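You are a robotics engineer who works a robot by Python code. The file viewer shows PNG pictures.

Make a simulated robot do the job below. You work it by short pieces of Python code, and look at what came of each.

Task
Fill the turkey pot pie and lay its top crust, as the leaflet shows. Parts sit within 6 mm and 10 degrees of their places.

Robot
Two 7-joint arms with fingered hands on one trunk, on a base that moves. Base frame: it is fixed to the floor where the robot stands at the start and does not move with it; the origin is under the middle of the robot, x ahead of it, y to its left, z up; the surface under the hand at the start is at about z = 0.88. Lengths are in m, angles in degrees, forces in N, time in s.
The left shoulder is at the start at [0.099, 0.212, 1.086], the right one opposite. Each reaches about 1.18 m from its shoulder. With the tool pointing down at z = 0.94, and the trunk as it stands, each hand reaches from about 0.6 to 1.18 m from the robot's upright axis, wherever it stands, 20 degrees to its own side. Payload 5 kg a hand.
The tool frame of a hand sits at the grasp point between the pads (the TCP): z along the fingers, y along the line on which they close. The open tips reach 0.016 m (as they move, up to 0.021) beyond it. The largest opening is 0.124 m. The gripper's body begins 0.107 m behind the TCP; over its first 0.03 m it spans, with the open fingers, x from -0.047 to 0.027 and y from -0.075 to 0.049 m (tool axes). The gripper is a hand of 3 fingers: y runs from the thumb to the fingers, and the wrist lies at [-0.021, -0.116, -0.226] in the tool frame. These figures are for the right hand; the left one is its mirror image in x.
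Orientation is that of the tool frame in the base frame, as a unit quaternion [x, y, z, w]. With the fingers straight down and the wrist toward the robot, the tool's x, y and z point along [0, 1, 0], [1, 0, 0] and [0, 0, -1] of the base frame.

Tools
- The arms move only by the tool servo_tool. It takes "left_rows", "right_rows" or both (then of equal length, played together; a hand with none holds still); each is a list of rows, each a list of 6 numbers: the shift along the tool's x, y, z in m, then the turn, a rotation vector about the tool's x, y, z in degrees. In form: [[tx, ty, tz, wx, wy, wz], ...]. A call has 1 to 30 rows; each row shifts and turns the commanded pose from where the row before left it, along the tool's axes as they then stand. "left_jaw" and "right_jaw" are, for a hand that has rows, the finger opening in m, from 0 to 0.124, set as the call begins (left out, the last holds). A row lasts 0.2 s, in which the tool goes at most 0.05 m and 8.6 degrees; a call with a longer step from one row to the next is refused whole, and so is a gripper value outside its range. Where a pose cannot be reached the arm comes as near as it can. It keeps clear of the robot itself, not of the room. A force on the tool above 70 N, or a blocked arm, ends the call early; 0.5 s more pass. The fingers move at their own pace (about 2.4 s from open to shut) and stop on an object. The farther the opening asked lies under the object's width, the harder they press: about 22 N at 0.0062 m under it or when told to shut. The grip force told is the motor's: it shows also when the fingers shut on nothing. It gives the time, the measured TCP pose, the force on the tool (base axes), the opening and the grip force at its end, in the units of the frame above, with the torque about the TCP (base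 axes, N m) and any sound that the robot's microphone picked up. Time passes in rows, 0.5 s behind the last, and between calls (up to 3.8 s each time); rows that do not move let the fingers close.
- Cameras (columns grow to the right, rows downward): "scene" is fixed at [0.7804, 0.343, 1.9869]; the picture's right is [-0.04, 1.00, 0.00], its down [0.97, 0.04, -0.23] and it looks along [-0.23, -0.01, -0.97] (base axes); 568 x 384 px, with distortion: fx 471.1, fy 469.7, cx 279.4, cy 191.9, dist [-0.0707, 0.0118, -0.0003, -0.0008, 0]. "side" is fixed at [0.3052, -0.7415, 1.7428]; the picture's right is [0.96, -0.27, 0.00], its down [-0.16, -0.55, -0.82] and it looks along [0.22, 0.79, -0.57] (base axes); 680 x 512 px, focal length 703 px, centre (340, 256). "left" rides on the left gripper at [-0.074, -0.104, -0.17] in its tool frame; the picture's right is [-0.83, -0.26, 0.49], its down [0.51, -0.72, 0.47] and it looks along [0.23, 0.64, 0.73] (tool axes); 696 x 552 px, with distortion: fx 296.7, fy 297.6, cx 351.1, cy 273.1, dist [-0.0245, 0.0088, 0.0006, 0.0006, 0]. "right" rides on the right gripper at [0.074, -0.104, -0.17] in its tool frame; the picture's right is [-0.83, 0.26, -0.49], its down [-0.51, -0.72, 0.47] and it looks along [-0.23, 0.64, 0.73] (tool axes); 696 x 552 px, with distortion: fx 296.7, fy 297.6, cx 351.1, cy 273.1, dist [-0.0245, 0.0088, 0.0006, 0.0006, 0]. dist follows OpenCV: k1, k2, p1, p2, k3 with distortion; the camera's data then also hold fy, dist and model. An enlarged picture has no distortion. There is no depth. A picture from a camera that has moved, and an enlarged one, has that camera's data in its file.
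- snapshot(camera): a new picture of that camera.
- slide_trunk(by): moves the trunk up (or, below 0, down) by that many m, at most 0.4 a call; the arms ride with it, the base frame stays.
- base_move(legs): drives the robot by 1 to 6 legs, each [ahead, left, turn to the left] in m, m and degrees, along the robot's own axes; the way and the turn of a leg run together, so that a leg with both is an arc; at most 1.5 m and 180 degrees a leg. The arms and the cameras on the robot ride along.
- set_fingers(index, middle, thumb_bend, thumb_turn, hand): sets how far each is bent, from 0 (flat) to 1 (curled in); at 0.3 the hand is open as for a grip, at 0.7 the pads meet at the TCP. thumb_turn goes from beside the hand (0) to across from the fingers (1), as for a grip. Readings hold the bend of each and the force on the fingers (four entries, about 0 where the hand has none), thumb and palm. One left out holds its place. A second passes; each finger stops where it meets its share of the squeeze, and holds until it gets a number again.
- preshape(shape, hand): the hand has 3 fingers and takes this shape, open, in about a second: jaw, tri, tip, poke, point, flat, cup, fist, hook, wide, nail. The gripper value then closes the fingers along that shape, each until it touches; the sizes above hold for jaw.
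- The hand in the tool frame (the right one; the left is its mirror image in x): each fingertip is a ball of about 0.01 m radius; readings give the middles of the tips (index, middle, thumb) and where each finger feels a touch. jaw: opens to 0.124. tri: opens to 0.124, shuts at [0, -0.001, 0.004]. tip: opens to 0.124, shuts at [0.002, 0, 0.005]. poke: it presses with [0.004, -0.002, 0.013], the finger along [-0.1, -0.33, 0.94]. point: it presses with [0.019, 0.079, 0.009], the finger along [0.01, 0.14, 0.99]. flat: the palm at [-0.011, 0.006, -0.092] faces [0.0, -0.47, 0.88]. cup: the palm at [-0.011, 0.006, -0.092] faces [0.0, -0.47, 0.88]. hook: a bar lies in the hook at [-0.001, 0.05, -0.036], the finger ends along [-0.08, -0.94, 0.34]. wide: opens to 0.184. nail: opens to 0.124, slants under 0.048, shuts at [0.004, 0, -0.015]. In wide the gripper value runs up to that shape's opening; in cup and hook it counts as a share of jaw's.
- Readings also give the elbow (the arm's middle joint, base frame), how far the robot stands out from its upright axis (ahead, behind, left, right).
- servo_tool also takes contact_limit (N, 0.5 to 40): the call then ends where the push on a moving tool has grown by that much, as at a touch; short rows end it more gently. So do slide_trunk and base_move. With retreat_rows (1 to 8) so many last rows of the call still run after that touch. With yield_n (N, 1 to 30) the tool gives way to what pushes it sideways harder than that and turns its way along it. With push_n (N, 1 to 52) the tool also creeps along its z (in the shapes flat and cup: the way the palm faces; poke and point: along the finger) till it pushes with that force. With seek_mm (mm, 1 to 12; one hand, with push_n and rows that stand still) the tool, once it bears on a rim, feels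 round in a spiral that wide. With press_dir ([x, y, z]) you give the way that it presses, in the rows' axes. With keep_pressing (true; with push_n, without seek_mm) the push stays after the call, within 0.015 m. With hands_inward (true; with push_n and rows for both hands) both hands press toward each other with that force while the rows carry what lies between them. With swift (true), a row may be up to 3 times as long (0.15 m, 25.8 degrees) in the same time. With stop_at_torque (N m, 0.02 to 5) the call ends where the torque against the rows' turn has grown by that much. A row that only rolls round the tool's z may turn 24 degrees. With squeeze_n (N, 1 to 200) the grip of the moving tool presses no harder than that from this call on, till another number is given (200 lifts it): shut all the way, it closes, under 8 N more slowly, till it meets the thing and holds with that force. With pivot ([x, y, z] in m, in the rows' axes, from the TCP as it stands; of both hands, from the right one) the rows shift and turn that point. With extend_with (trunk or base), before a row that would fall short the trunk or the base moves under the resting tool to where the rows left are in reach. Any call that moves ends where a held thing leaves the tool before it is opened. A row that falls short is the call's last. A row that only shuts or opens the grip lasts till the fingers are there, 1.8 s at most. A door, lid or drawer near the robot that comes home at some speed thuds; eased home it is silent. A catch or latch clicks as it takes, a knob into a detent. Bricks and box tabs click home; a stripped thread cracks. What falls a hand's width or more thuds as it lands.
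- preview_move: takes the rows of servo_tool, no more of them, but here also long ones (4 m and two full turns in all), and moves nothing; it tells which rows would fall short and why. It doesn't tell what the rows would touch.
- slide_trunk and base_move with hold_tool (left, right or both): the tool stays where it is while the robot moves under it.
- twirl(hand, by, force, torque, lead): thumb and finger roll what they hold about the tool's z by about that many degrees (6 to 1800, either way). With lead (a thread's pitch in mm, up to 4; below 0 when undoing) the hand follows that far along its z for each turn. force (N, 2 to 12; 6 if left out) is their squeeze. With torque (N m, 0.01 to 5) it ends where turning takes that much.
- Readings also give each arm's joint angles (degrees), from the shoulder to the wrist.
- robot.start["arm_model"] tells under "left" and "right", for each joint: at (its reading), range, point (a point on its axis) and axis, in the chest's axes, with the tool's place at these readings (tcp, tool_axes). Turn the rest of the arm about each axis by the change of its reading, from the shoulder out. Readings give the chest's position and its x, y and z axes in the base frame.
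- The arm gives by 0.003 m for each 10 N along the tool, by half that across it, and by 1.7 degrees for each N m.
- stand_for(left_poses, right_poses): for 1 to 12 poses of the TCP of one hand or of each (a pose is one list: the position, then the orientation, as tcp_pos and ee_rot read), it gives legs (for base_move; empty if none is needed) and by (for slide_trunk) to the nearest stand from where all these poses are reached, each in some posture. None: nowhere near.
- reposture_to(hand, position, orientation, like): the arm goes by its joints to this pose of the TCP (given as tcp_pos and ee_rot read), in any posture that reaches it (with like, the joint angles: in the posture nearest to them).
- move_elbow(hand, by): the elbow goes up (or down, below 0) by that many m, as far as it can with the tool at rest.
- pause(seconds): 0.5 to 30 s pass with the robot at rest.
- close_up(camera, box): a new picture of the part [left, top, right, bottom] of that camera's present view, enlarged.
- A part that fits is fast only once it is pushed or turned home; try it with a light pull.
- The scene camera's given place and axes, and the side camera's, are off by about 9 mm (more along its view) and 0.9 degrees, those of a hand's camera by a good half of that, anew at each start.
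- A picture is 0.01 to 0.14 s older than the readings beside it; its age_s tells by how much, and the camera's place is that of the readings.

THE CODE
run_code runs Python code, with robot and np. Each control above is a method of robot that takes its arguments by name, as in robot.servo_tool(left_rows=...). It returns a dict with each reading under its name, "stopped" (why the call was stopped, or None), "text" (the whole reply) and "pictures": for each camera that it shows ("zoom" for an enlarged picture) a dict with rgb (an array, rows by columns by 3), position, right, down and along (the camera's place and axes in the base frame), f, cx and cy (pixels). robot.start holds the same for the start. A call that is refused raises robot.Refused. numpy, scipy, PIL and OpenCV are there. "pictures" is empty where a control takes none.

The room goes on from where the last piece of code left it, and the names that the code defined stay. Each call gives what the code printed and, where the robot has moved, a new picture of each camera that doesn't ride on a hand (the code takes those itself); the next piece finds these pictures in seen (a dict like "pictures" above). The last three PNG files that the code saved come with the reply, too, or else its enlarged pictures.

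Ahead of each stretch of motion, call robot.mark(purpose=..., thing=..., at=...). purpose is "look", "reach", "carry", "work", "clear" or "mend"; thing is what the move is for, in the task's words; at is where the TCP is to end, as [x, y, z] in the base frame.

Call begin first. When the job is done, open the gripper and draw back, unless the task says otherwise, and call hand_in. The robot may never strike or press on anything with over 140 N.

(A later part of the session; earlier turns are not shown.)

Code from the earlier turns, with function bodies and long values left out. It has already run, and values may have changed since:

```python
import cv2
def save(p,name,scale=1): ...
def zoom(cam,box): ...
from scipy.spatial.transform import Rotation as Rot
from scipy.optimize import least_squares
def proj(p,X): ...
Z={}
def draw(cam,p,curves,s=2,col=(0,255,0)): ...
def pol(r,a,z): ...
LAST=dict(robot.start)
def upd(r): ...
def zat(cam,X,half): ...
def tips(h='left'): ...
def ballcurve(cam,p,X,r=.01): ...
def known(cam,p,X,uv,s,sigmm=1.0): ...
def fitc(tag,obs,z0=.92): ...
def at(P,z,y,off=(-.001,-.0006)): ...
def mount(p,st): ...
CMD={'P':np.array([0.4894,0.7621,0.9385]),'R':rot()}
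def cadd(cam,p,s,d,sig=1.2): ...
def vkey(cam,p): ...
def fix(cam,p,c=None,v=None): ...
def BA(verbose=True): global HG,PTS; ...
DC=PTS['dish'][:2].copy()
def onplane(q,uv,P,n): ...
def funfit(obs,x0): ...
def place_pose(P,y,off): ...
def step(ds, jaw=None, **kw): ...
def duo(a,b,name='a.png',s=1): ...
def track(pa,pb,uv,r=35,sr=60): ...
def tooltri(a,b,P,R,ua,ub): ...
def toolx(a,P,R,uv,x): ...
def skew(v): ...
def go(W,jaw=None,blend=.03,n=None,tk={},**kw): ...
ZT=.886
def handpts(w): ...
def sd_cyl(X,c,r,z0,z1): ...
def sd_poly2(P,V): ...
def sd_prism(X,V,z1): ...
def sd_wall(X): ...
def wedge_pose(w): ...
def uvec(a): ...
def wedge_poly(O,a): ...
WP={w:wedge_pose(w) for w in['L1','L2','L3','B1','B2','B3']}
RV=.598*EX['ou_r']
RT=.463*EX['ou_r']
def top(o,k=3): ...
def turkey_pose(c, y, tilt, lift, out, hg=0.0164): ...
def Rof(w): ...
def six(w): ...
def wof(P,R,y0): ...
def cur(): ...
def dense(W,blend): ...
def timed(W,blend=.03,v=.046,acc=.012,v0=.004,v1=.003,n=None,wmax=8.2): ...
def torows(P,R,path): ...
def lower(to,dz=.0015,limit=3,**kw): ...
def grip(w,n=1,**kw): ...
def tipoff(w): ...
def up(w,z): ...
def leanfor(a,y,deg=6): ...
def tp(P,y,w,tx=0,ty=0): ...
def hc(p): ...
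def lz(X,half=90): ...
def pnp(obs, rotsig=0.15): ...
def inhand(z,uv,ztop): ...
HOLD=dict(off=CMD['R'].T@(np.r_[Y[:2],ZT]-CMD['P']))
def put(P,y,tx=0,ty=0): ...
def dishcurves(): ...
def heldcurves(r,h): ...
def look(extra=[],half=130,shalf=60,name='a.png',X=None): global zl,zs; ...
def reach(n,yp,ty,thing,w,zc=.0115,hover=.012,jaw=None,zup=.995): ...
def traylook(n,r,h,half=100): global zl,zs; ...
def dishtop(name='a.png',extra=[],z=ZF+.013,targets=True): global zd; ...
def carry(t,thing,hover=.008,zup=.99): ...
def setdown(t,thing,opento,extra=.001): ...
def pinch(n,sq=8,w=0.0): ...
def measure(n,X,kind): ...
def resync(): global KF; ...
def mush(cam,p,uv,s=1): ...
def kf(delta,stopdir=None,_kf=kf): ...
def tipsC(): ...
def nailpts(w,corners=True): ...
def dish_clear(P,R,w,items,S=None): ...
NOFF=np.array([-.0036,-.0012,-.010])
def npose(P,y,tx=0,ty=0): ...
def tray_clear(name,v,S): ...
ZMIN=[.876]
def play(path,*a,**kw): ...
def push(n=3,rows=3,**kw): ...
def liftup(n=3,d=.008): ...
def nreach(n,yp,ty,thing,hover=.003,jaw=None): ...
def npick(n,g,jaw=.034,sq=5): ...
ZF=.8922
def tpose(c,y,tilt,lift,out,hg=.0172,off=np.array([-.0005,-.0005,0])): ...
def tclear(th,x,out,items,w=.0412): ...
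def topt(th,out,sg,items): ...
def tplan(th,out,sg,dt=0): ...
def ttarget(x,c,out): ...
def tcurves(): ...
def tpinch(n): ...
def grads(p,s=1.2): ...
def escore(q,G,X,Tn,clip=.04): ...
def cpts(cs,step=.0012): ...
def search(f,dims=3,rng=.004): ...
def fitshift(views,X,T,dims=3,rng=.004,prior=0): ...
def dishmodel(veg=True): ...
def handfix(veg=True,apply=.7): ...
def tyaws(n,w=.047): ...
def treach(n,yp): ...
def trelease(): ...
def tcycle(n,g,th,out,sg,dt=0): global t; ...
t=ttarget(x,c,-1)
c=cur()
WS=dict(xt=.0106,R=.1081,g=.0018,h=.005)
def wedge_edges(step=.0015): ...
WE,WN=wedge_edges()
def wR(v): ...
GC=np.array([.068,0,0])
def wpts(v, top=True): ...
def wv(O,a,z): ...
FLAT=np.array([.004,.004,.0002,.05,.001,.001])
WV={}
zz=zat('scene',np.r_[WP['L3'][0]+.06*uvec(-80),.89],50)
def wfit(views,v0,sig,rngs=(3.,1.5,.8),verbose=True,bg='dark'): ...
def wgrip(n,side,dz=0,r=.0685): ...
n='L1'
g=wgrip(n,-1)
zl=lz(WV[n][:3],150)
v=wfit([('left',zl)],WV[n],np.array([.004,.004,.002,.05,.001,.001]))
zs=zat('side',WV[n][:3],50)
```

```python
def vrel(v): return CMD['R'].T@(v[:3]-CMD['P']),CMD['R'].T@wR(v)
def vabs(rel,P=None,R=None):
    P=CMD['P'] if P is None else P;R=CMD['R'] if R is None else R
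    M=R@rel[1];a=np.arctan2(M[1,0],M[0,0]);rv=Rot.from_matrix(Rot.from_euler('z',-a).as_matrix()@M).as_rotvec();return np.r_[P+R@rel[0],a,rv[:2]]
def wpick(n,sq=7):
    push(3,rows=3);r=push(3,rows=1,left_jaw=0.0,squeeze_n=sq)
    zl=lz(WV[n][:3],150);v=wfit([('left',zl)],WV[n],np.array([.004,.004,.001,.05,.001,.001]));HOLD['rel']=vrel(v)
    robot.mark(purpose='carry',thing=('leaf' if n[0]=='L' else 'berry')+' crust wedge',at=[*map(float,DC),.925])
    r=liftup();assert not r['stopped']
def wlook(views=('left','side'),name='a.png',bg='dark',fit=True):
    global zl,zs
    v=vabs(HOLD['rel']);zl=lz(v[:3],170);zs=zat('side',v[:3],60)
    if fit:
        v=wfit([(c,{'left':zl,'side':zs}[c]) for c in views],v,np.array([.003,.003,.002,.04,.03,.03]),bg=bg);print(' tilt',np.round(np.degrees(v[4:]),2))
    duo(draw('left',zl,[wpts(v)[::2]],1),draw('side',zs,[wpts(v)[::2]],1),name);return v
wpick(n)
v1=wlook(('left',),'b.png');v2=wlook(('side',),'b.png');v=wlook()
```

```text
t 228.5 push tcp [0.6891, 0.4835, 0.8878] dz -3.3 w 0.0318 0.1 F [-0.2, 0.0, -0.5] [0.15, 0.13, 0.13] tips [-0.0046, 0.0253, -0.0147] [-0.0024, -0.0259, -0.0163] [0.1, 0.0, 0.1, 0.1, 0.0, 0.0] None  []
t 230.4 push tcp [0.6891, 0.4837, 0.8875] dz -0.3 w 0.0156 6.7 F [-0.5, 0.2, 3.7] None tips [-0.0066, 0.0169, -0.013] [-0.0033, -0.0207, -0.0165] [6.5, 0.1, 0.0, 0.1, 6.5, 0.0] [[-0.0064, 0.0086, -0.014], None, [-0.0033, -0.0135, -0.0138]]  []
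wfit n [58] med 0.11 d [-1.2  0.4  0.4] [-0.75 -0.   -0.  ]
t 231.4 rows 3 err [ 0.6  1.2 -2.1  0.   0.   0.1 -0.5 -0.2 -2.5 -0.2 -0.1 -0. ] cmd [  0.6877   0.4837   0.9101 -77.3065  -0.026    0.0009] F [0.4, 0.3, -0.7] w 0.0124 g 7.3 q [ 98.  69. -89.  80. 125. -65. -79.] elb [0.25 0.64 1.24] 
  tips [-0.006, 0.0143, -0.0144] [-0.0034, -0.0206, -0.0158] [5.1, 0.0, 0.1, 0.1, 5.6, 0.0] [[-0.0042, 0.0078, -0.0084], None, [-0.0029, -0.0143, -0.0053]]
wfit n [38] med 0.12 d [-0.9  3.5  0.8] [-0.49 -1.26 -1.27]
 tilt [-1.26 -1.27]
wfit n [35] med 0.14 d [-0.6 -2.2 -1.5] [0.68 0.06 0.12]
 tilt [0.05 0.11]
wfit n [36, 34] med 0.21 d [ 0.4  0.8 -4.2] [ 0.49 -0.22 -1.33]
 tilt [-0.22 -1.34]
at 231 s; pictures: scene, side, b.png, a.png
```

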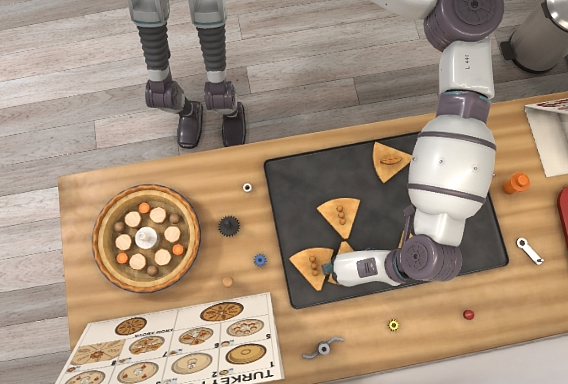

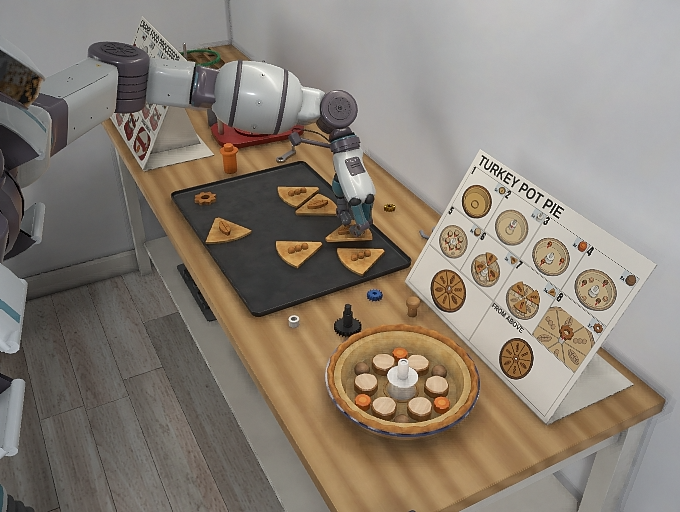

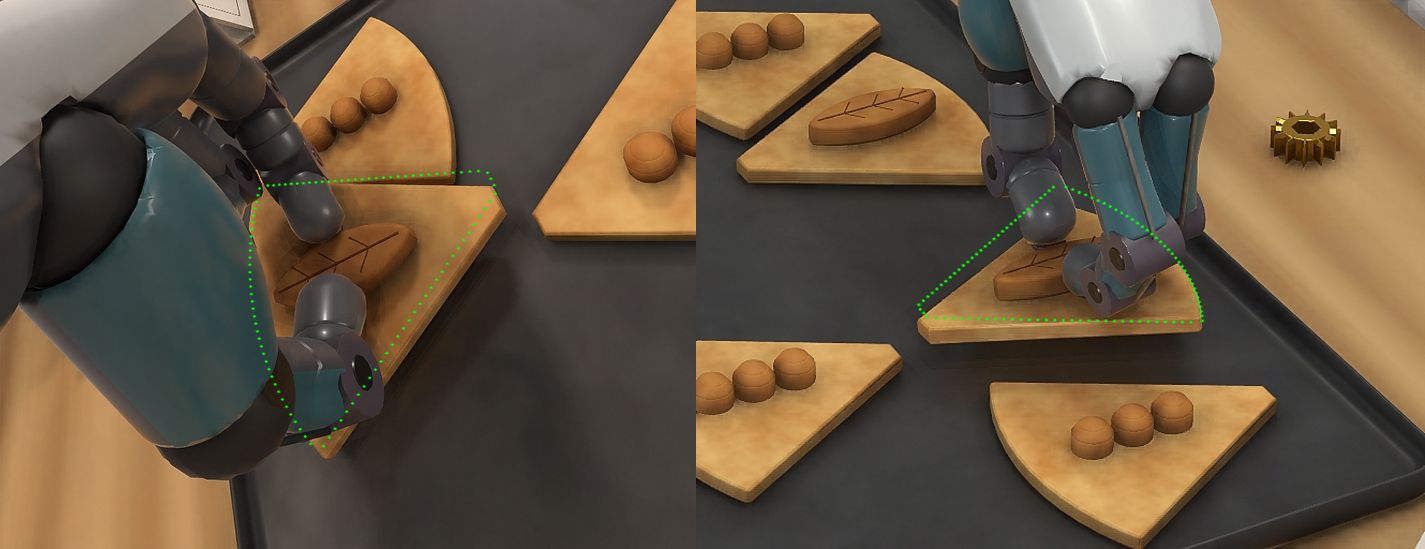

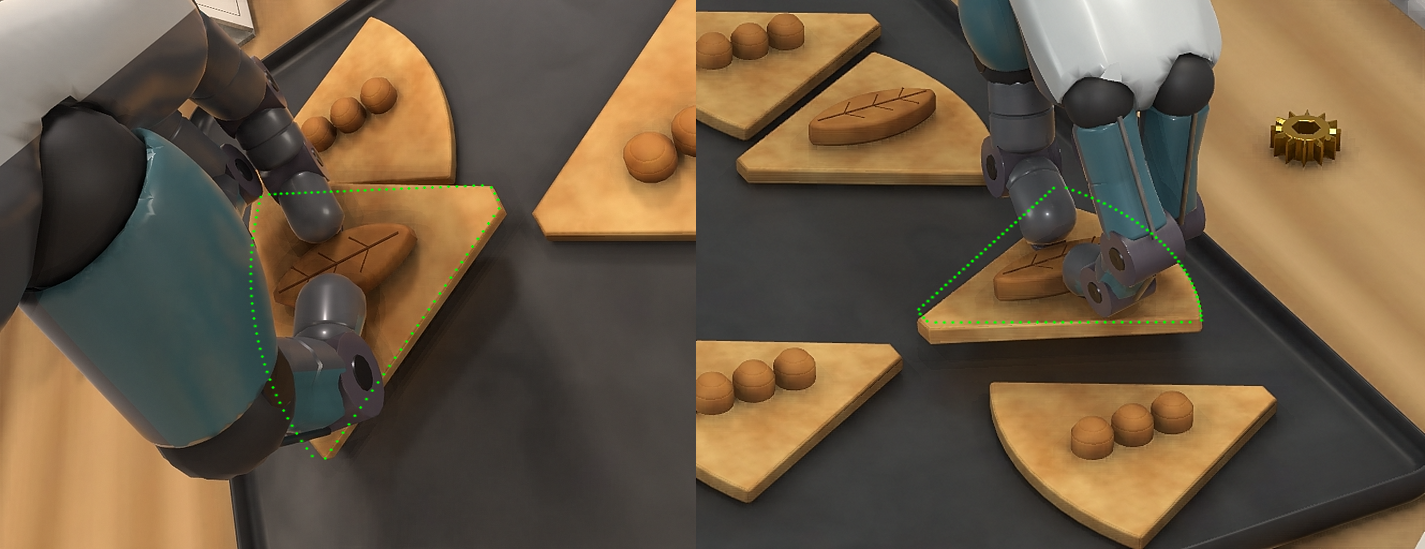

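```python
v0=vabs(HOLD['rel'])
def wcorner(v,k):
    p={'t+':(.0106,.0043),'t-':(.0106,-.0043),'c+':(.0944,.0527),'c-':(.0944,-.0527)}[k];return v[:3]+wR(v)@(np.r_[p,.0048]-GC)
def cornerfit(obs,v0):
    f=lambda w:np.r_[np.concatenate([proj(fix(c,p),wcorner(w,k))[0]-np.array(uv) for c,p,k,uv in obs]),(w-v0)/np.array([.01,.01,.01,.2,.2,.2])]
    s=least_squares(f,v0,x_scale=[.001]*3+[.02]*3);print(np.round(s.fun[:-6],1));return s.x
sx=lambda u,v:((u-696)/1.072,v/1.072)
vi=cornerfit([('left',zl,'t-',(493,187)),('left',zl,'t+',(502,206)),('left',zl,'c+',(324,455)),('side',zs,'t+',sx(918,321)),('side',zs,'t-',sx(929,331)),('side',zs,'c-',sx(1201,319))],v0)
v=wfit([('left',zl),('side',zs)],vi,np.array([.003,.003,.003,.04,.05,.05]),rngs=(1.5,.8));print(np.round((v-v0)[:3]*1000,1),np.round(np.degrees((v-v0)[3:]),1))
z1=lz(CMD['P']+[0,0,.008],60);z2=zat('side',CMD['P']+[0,0,.008],35)
duo(draw('left',zl,[wpts(v)[::2]],1),draw('side',zs,[wpts(v)[::2]],1),'a.png');duo(z1,z2,'b.png')
print(vrel(v)[0],vrel(v0)[0])
```

```text
[-0.8 -1.4  0.9  1.2 -0.1  0.2  0.3  0.1 -0.4 -0.   0.1  0.1]
wfit n [42, 106] med 0.13 d [ 0.1  1.1 -0.5] [0.16 0.34 0.95]
[ 1.1 -1.5 -7. ] [-1.4 -5.6 -1.8]
[-0.00420876 -0.00034156  0.00748977] [-0.00492042 -0.0020347   0.00048184]
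at 231 s; pictures: a.png, b.png
```

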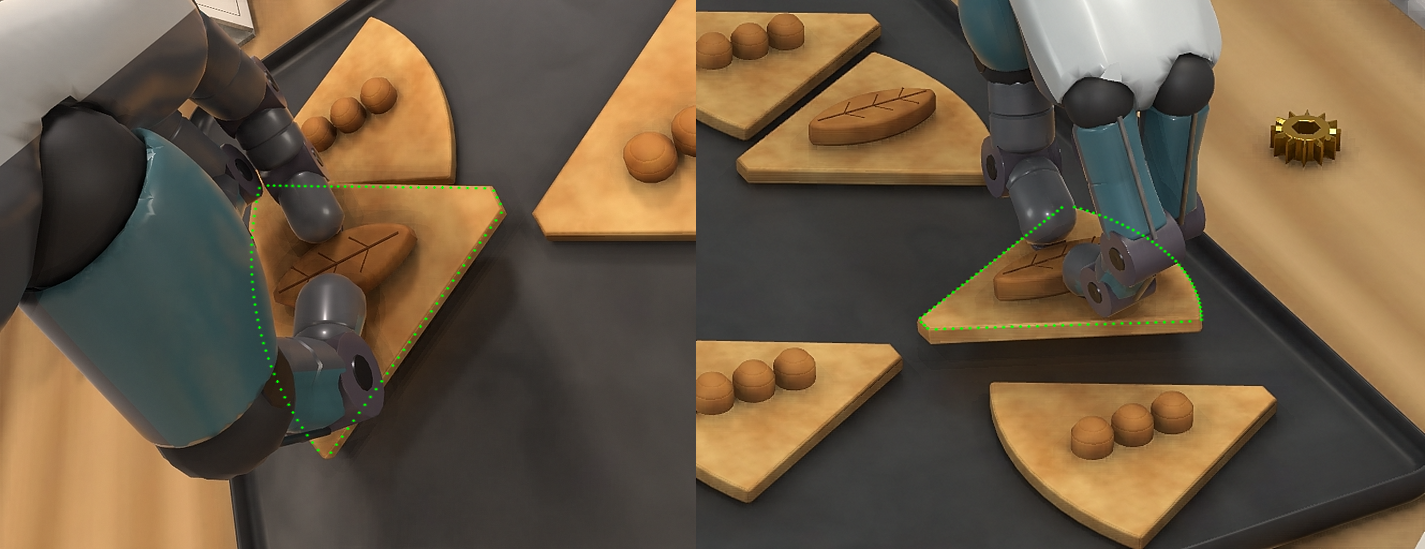

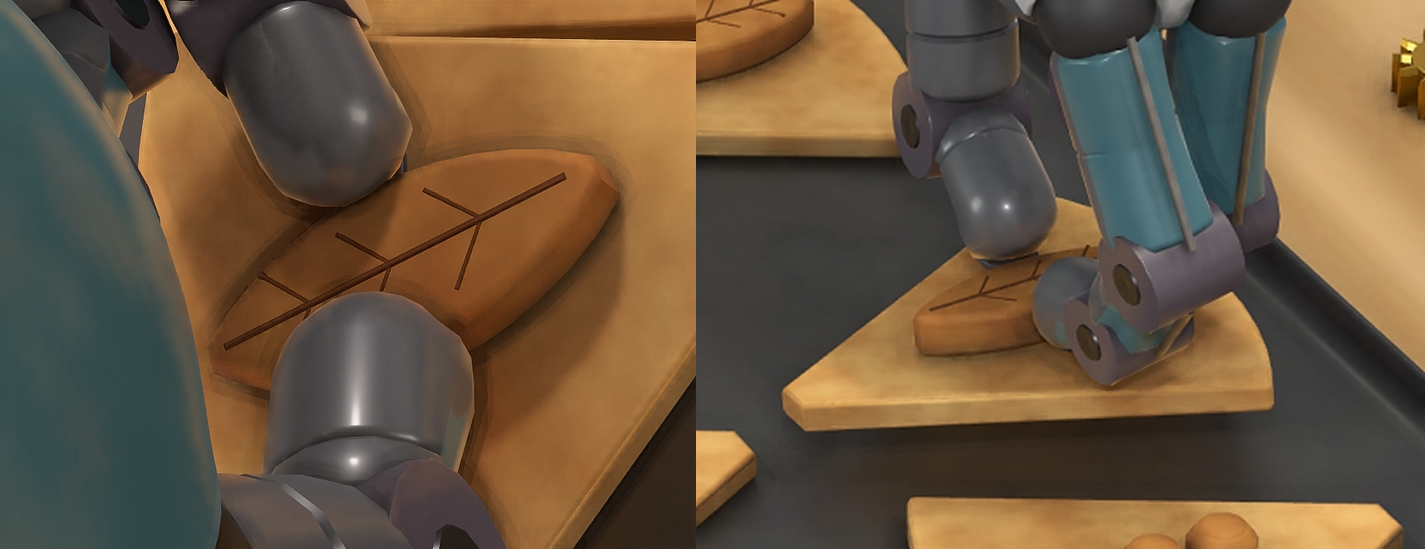

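```python
HOLD['rel']=vrel(v);v_prev=v.copy()
r=upd(robot.pause(seconds=3));print(r['left_grip_width'],r['left_fingertips'],r['left_finger forces'],r.get('left_touch'),r.get('left_mean force'),r['left_wrist_force'])
v=wlook();z1=lz(CMD['P']+[0,0,.008],60);z2=zat('side',CMD['P']+[0,0,.008],35);duo(z1,z2,'b.png')
```

```text
0.0124 [[-0.006, 0.0143, -0.0144], [0.0121, -0.0026, -0.0717], [-0.0034, -0.0206, -0.0158]] [5.1, 0.0, 0.1, 0.0, 5.6, 0.0] [[-0.004, 0.0079, -0.008], None, [-0.0024, -0.0139, -0.0065]] [0.02, 0.03, -0.27] [-0.5, 0.5, -0.2]
wfit n [42, 105] med 0.08 d [ 0.  -0.  -0.1] [-0.14  0.02 -0.04]
 tilt [-5.62 -1.8 ]
at 234 s; pictures: scene, side, a.png, b.png
```

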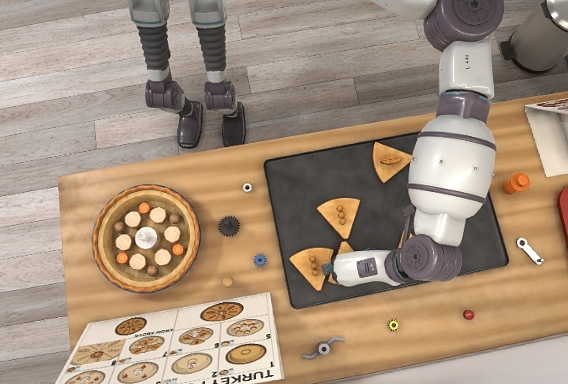

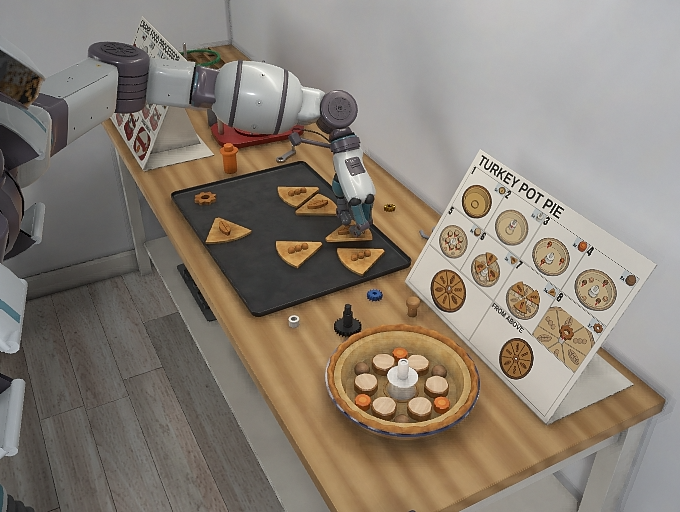

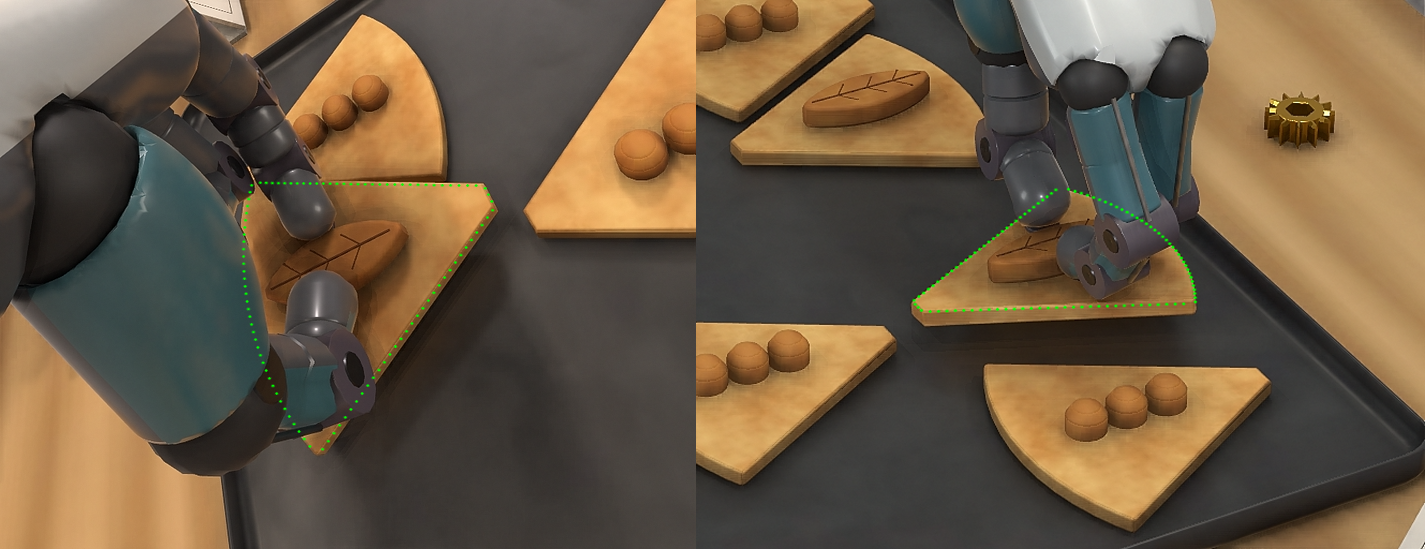

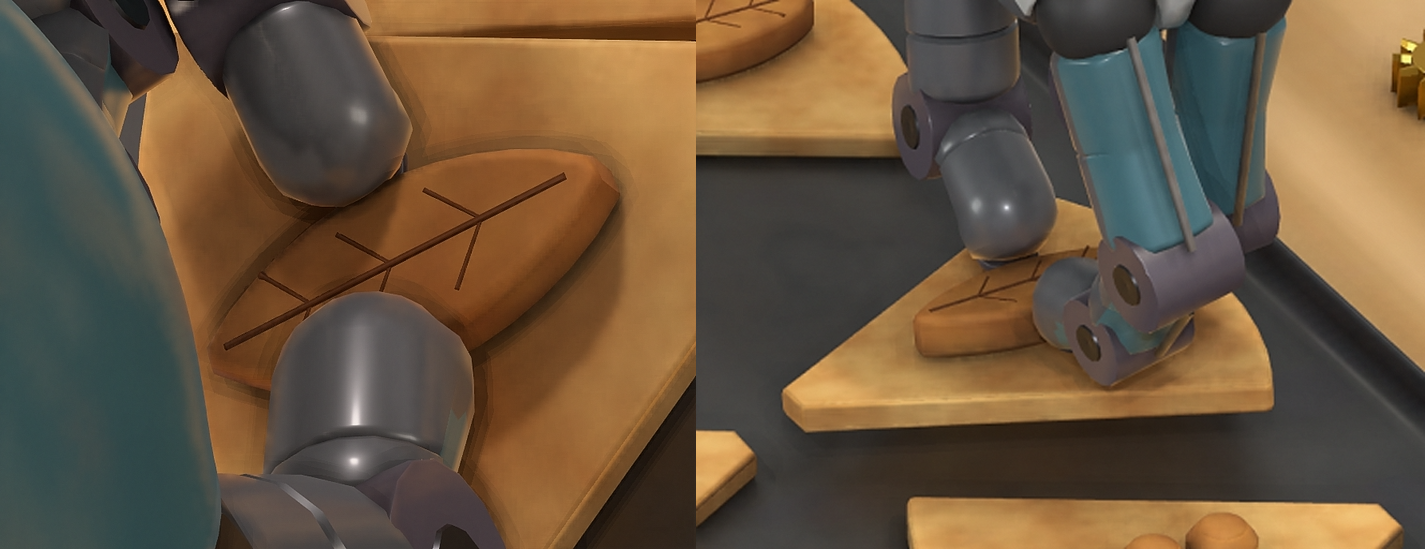

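```python
import inspect
print(CMD, cur())
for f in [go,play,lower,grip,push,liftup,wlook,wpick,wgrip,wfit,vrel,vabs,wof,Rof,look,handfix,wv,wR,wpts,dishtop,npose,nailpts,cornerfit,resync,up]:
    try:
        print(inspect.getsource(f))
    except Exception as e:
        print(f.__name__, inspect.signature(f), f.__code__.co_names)
print(HOLD, vabs(HOLD['rel']))
```

```text
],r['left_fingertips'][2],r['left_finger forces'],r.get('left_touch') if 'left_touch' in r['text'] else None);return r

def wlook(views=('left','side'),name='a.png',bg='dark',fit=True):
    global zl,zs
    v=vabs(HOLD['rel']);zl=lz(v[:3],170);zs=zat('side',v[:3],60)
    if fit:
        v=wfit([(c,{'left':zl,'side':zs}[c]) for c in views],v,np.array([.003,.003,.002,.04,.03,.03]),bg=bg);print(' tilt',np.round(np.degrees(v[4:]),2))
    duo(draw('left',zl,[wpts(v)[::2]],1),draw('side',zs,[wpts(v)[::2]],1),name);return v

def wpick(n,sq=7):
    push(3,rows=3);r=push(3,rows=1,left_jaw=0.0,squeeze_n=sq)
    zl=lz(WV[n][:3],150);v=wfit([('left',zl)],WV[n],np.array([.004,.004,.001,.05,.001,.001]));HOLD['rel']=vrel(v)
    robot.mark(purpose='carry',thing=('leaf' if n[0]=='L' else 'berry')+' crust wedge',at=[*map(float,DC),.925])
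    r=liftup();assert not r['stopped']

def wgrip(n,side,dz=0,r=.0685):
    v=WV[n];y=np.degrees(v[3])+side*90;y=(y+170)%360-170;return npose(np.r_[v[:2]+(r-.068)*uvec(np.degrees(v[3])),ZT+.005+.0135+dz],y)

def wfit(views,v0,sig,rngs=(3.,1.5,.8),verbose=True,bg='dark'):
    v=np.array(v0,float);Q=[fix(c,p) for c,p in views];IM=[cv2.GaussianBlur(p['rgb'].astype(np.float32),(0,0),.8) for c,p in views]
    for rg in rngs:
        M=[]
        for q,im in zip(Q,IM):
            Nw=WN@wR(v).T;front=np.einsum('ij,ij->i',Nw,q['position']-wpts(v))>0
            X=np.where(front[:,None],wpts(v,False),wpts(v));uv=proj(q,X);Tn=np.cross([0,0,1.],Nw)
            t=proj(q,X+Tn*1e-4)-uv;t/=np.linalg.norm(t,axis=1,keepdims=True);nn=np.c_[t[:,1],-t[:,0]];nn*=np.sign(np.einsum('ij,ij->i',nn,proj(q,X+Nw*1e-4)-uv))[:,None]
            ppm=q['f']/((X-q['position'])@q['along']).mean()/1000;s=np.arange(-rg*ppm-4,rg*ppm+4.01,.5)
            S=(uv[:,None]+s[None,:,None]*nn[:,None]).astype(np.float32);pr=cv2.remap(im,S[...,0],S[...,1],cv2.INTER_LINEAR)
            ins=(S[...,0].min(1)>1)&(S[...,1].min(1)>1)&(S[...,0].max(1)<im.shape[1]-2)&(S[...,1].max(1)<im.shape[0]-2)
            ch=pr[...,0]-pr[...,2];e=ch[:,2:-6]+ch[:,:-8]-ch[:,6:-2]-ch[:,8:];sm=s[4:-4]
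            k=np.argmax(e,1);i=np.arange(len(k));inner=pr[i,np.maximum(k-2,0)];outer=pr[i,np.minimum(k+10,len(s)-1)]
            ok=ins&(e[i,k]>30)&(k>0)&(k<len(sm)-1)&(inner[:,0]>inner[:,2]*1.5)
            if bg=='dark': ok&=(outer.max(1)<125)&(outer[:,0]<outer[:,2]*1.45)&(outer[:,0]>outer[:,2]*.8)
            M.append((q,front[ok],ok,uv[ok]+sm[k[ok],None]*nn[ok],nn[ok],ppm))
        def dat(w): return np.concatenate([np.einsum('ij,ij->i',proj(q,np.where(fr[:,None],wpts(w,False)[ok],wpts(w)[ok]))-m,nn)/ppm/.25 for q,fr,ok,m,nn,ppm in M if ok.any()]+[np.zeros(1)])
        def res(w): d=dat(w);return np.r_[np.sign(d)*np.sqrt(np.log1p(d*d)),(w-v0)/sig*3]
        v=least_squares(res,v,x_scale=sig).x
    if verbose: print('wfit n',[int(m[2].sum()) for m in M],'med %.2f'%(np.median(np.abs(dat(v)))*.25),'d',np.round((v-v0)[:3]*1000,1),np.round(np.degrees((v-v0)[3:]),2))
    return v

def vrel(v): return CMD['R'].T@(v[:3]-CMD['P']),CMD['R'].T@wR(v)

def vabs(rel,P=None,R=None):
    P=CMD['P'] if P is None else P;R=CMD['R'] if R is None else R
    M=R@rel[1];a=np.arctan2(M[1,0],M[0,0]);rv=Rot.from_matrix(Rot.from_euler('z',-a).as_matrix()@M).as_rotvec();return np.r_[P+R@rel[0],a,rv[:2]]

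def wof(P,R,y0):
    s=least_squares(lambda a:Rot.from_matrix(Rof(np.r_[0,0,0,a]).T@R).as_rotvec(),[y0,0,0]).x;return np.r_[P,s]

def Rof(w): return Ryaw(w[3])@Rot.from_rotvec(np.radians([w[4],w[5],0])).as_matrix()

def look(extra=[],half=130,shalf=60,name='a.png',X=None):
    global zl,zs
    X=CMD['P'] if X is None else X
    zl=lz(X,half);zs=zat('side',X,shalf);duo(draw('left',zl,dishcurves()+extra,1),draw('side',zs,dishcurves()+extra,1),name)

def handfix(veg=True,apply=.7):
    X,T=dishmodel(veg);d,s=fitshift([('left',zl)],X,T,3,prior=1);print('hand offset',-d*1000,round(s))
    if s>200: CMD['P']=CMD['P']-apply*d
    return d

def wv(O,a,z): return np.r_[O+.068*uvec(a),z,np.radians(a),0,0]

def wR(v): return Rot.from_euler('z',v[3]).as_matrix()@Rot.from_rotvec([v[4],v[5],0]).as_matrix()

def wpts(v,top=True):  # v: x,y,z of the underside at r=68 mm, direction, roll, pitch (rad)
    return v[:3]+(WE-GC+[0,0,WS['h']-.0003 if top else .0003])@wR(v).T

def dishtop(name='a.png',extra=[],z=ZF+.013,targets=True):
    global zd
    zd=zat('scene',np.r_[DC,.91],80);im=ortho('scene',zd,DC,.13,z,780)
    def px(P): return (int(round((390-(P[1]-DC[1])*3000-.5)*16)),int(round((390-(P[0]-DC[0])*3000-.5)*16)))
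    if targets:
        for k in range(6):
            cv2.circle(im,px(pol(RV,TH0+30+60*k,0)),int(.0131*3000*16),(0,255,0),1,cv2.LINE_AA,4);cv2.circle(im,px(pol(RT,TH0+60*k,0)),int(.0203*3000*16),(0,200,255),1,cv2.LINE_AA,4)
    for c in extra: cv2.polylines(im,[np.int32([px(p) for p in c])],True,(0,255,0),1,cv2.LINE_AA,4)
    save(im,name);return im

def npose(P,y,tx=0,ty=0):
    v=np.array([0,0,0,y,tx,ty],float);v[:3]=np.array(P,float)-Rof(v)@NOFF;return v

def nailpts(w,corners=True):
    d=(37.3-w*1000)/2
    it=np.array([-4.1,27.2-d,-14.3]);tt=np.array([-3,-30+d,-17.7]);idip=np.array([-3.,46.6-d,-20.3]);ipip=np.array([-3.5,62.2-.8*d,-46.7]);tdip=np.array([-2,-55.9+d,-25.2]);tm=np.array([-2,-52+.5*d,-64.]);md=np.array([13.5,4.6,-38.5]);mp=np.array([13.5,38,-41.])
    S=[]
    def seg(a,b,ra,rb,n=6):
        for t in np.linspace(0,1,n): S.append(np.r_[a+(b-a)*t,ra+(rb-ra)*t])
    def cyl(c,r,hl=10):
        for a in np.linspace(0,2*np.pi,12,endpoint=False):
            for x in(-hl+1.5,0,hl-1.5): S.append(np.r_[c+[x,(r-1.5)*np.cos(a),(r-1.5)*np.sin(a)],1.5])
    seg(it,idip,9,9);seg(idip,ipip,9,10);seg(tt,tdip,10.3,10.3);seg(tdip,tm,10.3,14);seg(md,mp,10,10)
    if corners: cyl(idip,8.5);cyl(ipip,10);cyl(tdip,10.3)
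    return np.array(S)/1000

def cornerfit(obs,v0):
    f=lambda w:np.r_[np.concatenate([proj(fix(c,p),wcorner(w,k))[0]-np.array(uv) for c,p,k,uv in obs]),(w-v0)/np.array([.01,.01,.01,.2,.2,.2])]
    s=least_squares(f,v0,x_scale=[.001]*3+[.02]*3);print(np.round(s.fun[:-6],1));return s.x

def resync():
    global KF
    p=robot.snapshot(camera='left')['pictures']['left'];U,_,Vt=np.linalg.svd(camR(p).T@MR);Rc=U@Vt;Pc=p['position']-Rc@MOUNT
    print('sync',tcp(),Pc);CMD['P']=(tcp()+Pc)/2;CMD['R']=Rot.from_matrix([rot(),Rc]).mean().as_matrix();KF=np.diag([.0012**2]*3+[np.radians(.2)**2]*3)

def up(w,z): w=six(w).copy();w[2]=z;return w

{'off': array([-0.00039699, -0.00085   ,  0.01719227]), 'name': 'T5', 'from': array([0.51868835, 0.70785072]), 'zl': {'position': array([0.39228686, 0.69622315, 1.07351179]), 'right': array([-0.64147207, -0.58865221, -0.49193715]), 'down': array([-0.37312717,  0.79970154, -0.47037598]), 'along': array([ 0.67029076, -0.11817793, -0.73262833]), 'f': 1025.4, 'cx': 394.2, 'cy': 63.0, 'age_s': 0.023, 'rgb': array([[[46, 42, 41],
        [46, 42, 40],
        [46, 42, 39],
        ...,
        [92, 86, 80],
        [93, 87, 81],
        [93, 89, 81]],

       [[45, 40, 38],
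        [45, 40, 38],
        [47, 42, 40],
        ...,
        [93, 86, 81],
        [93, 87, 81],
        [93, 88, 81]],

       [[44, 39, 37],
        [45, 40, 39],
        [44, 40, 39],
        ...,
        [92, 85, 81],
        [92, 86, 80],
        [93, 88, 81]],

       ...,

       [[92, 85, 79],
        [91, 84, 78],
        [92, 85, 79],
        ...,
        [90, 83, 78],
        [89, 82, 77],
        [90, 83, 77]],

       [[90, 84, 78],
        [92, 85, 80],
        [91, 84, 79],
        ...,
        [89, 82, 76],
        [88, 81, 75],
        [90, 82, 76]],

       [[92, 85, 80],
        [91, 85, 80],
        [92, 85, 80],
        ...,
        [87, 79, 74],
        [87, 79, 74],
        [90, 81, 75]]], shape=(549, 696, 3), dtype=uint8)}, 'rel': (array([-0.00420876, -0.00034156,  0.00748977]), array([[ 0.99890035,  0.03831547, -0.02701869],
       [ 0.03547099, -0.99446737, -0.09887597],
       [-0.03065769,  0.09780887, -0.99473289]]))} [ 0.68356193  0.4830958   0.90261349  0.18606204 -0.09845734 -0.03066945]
at 234 s; pictures: none, as the robot has not moved
```

```python
print(CMD, cur())
print(WS,GC,WE.shape,NOFF)
```

```text
{'P': array([0.68774202, 0.48369069, 0.91010348]), 'R': array([[ 0.9755595 ,  0.2197354 ,  0.00011504],
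       [ 0.21973543, -0.9755594 , -0.00043945],
       [ 0.00001567,  0.00045399, -0.9999999 ]])} [  0.68774202   0.48369069   0.91010348 -77.30650635  -0.02601174   0.00089793]
{'xt': 0.0106, 'R': 0.1081, 'g': 0.0018, 'h': 0.005} [0.068 0.    0.   ] (204, 3) [-0.0036 -0.0012 -0.01  ]
at 234 s; pictures: none, as the robot has not moved
```

```python
v=wlook(name='a.png');print(v)
dishtop('b.png',extra=[wpts(wv(DC,a,.9235)) for a in(41.7,)],z=.9235,targets=False)
def wtarget(a,out=0.,z=.9235,rel=None):
    rel=HOLD['rel'] if rel is None else rel
    vt=wv(DC+out*uvec(a),a,z);R=wR(vt)@rel[1].T;P=vt[:3]-R@rel[0]
    y0=np.degrees(np.arctan2(R[1,1],R[0,1]));y0=(y0+190)%360-190
    return wof(P,R,y0)
print(wtarget(41.7))
```

```text
wfit n [43, 105] med 0.12 d [-0.  -0.1 -0.1] [-0.11 -0.02 -0.02]
 tilt [-5.66 -1.78]
[ 0.6835279   0.48300904  0.90250191  0.1841379  -0.09885045 -0.03102833]
[  0.68867943   0.07086907   0.93080283 -46.18010829   5.6751434   -1.5507806 ]
at 234 s; pictures: a.png, b.png
```

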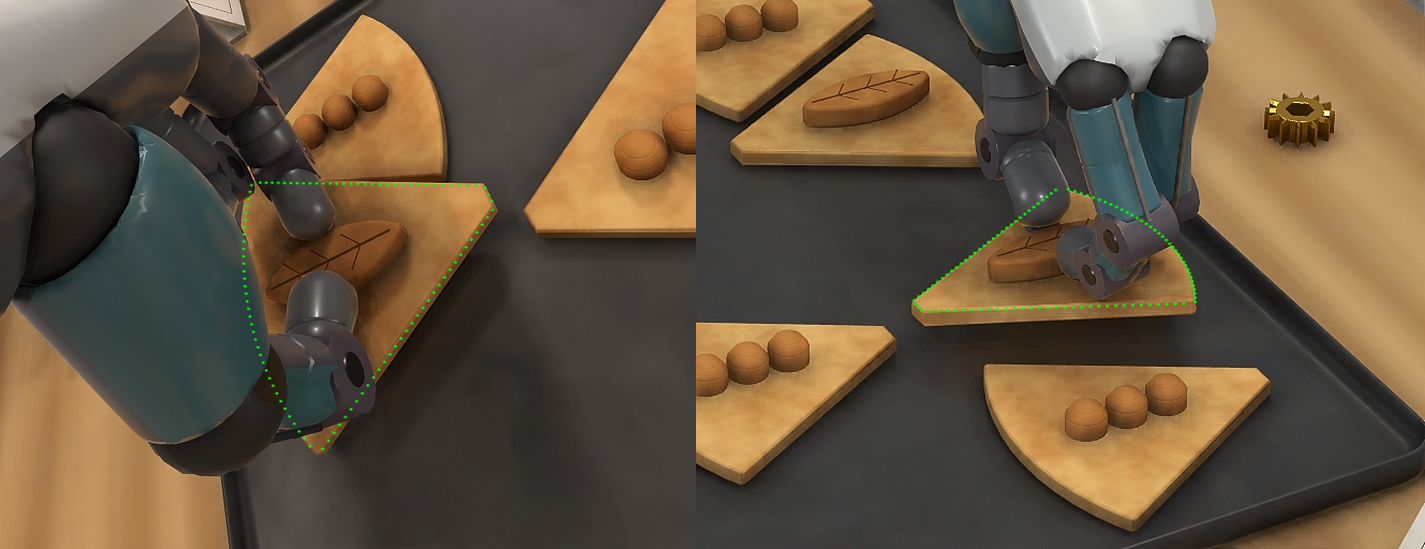

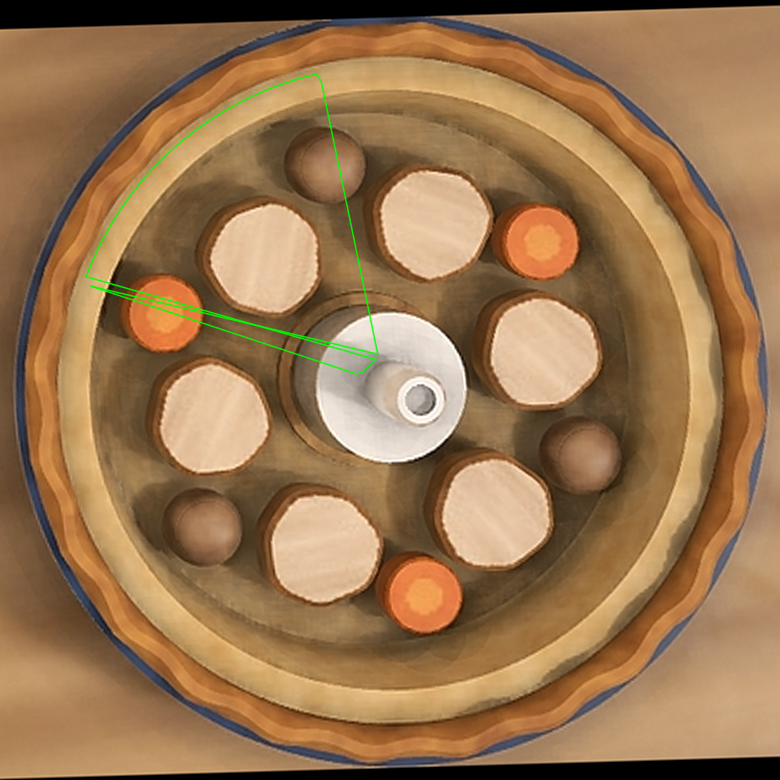

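```python
h=wtarget(41.7,out=.004,z=.9235+.015);c=cur()
robot.mark(purpose='carry',thing='leaf crust wedge',at=[*map(float,wtarget(41.7)[:3])])
m1=c.copy();m1[2]=.975;m1[1]-=.01
m2=h.copy();m2[:2]+=.012*uvec(41.7);m2[2]=.975
r=go([m1,m2,h],blend=.04)
v=wlook(name='a.png',fit=False)
look(name='b.png',X=np.r_[DC+.04*uvec(41.7),.925],half=200,shalf=80)
d=handfix(veg=False,apply=0)
```

```text
t 237.8 rows 15 err [ 2.8 -1.  -1.2  0.   0.  -0.2  2.  -1.9 -1.6 -0.1  0.  -0.4] cmd [  0.692    0.0733   0.9453 -46.1788   5.6848  -1.5476] F [-1.1, -0.2, -0.1] w 0.0116 g 6.5 q [108.  45. -98. 107.  75. -50.  21.] elb [0.42 0.53 1.26] 
hand offset [-0.25 -1.25 -0.25] 388
at 238 s; pictures: scene, side, a.png, b.png
```

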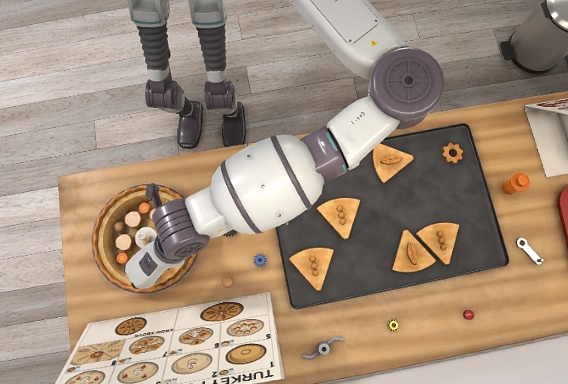

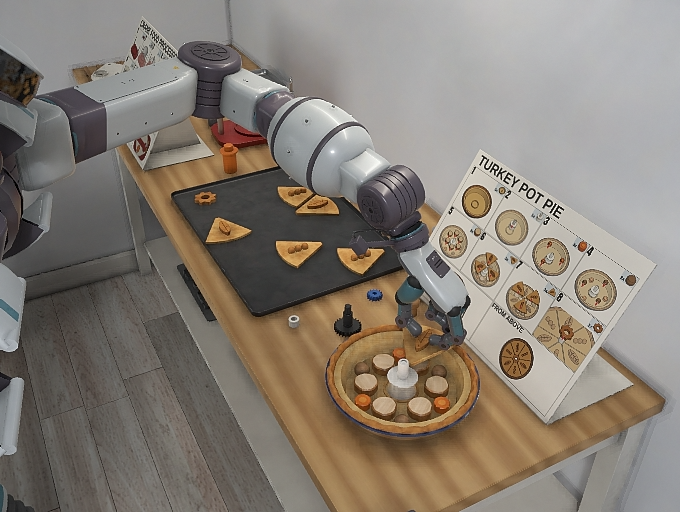

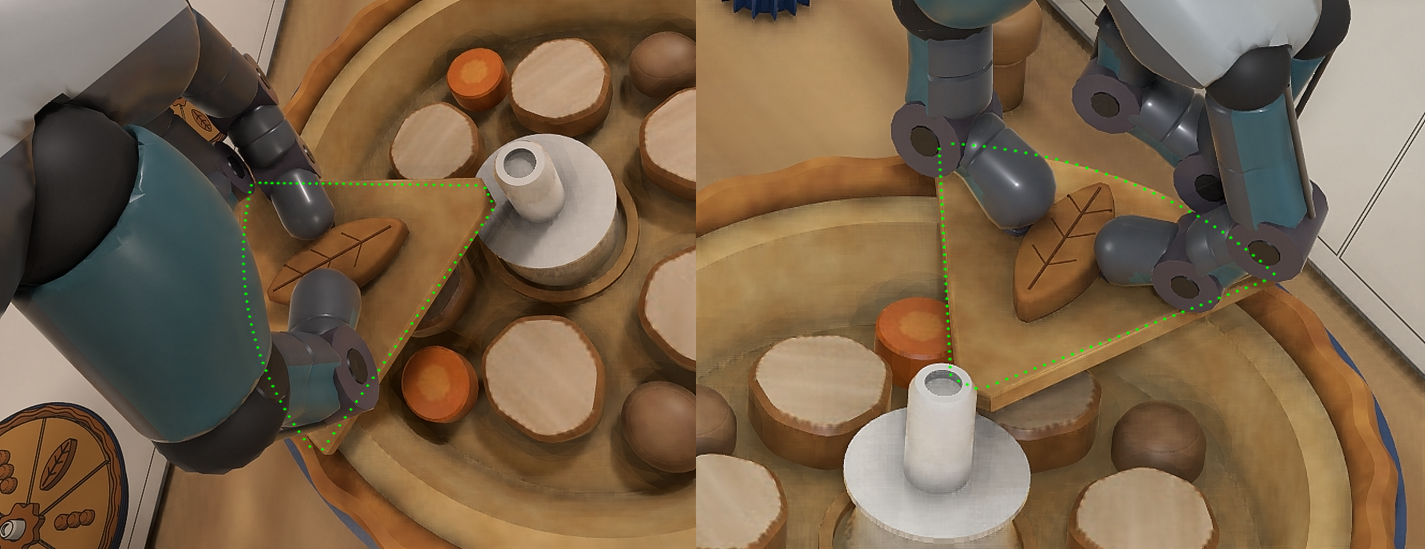

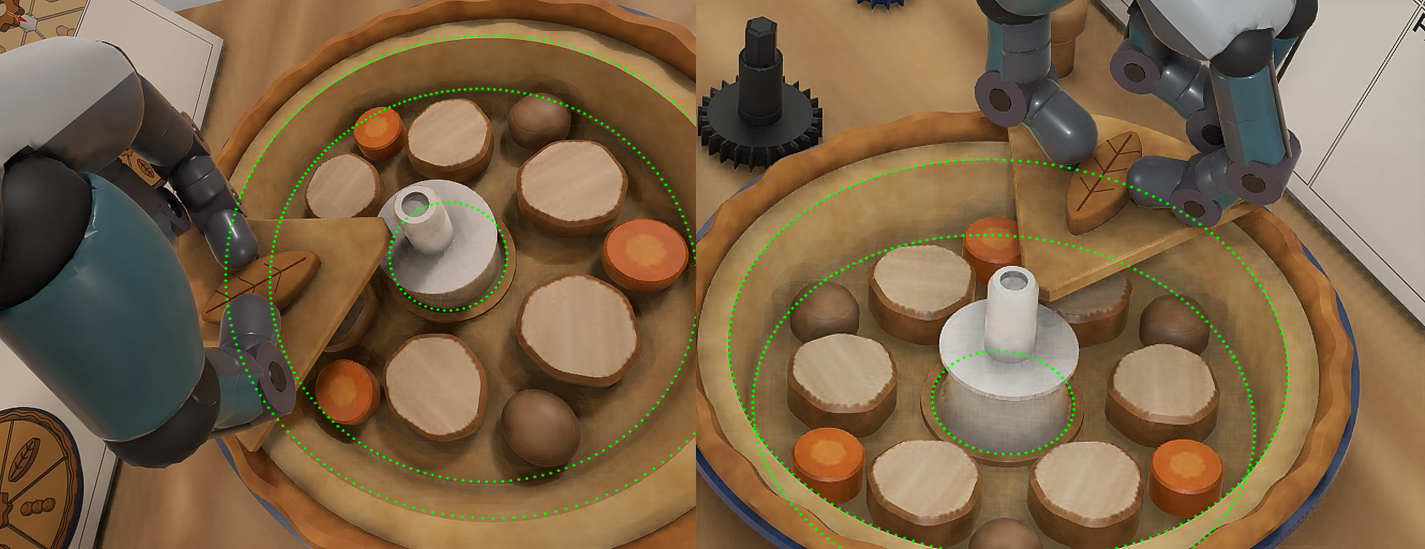

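```python
print(np.round(WE[::8],4),np.round(WN[::8],2))
v=vabs(HOLD['rel'])
zl=lz(v[:3]+[-.01,-.01,0],120);zs=zat('side',v[:3]+[0,-.005,0],57)
save(zl['rgb'],'a.png',1.6);save(zs['rgb'],'b.png',1.6)
```

```text
[[ 0.0116  0.0049  0.    ]
 [ 0.022   0.0109  0.    ]
 [ 0.0324  0.0169  0.    ]
 [ 0.0428  0.0229  0.    ]
 [ 0.0532  0.0289  0.    ]
 [ 0.0636  0.0349  0.    ]
 [ 0.074   0.0409  0.    ]
 [ 0.0843  0.0469  0.    ]
 [ 0.0129 -0.0056  0.    ]
 [ 0.0233 -0.0116  0.    ]
 [ 0.0337 -0.0176  0.    ]
 [ 0.0441 -0.0236  0.    ]
 [ 0.0545 -0.0296  0.    ]
 [ 0.0649 -0.0356  0.    ]
 [ 0.0753 -0.0416  0.    ]
 [ 0.0856 -0.0476  0.    ]
 [ 0.0963 -0.0491  0.    ]
 [ 0.1012 -0.0381  0.    ]
 [ 0.1048 -0.0267  0.    ]
 [ 0.1071 -0.0149  0.    ]
 [ 0.1081 -0.003   0.    ]
 [ 0.1077  0.009   0.    ]
 [ 0.1061  0.0209  0.    ]
 [ 0.1031  0.0325  0.    ]
 [ 0.0989  0.0437  0.    ]
 [ 0.0106 -0.0007  0.    ]] [[-0.5   0.87  0.  ]
 [-0.5   0.87  0.  ]
 [-0.5   0.87  0.  ]
 [-0.5   0.87  0.  ]
 [-0.5   0.87  0.  ]
 [-0.5   0.87  0.  ]
 [-0.5   0.87  0.  ]
 [-0.5   0.87  0.  ]
 [-0.5  -0.87  0.  ]
 [-0.5  -0.87  0.  ]
 [-0.5  -0.87  0.  ]
 [-0.5  -0.87  0.  ]
 [-0.5  -0.87  0.  ]
 [-0.5  -0.87  0.  ]
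 [-0.5  -0.87  0.  ]
 [-0.5  -0.87  0.  ]
 [ 0.89 -0.45  0.  ]
 [ 0.94 -0.35  0.  ]
 [ 0.97 -0.25  0.  ]
 [ 0.99 -0.14  0.  ]
 [ 1.   -0.03  0.  ]
 [ 1.    0.08  0.  ]
 [ 0.98  0.19  0.  ]
 [ 0.95  0.3   0.  ]
 [ 0.91  0.4   0.  ]
 [-1.    0.    0.  ]]
at 238 s; pictures: a.png, b.png
```

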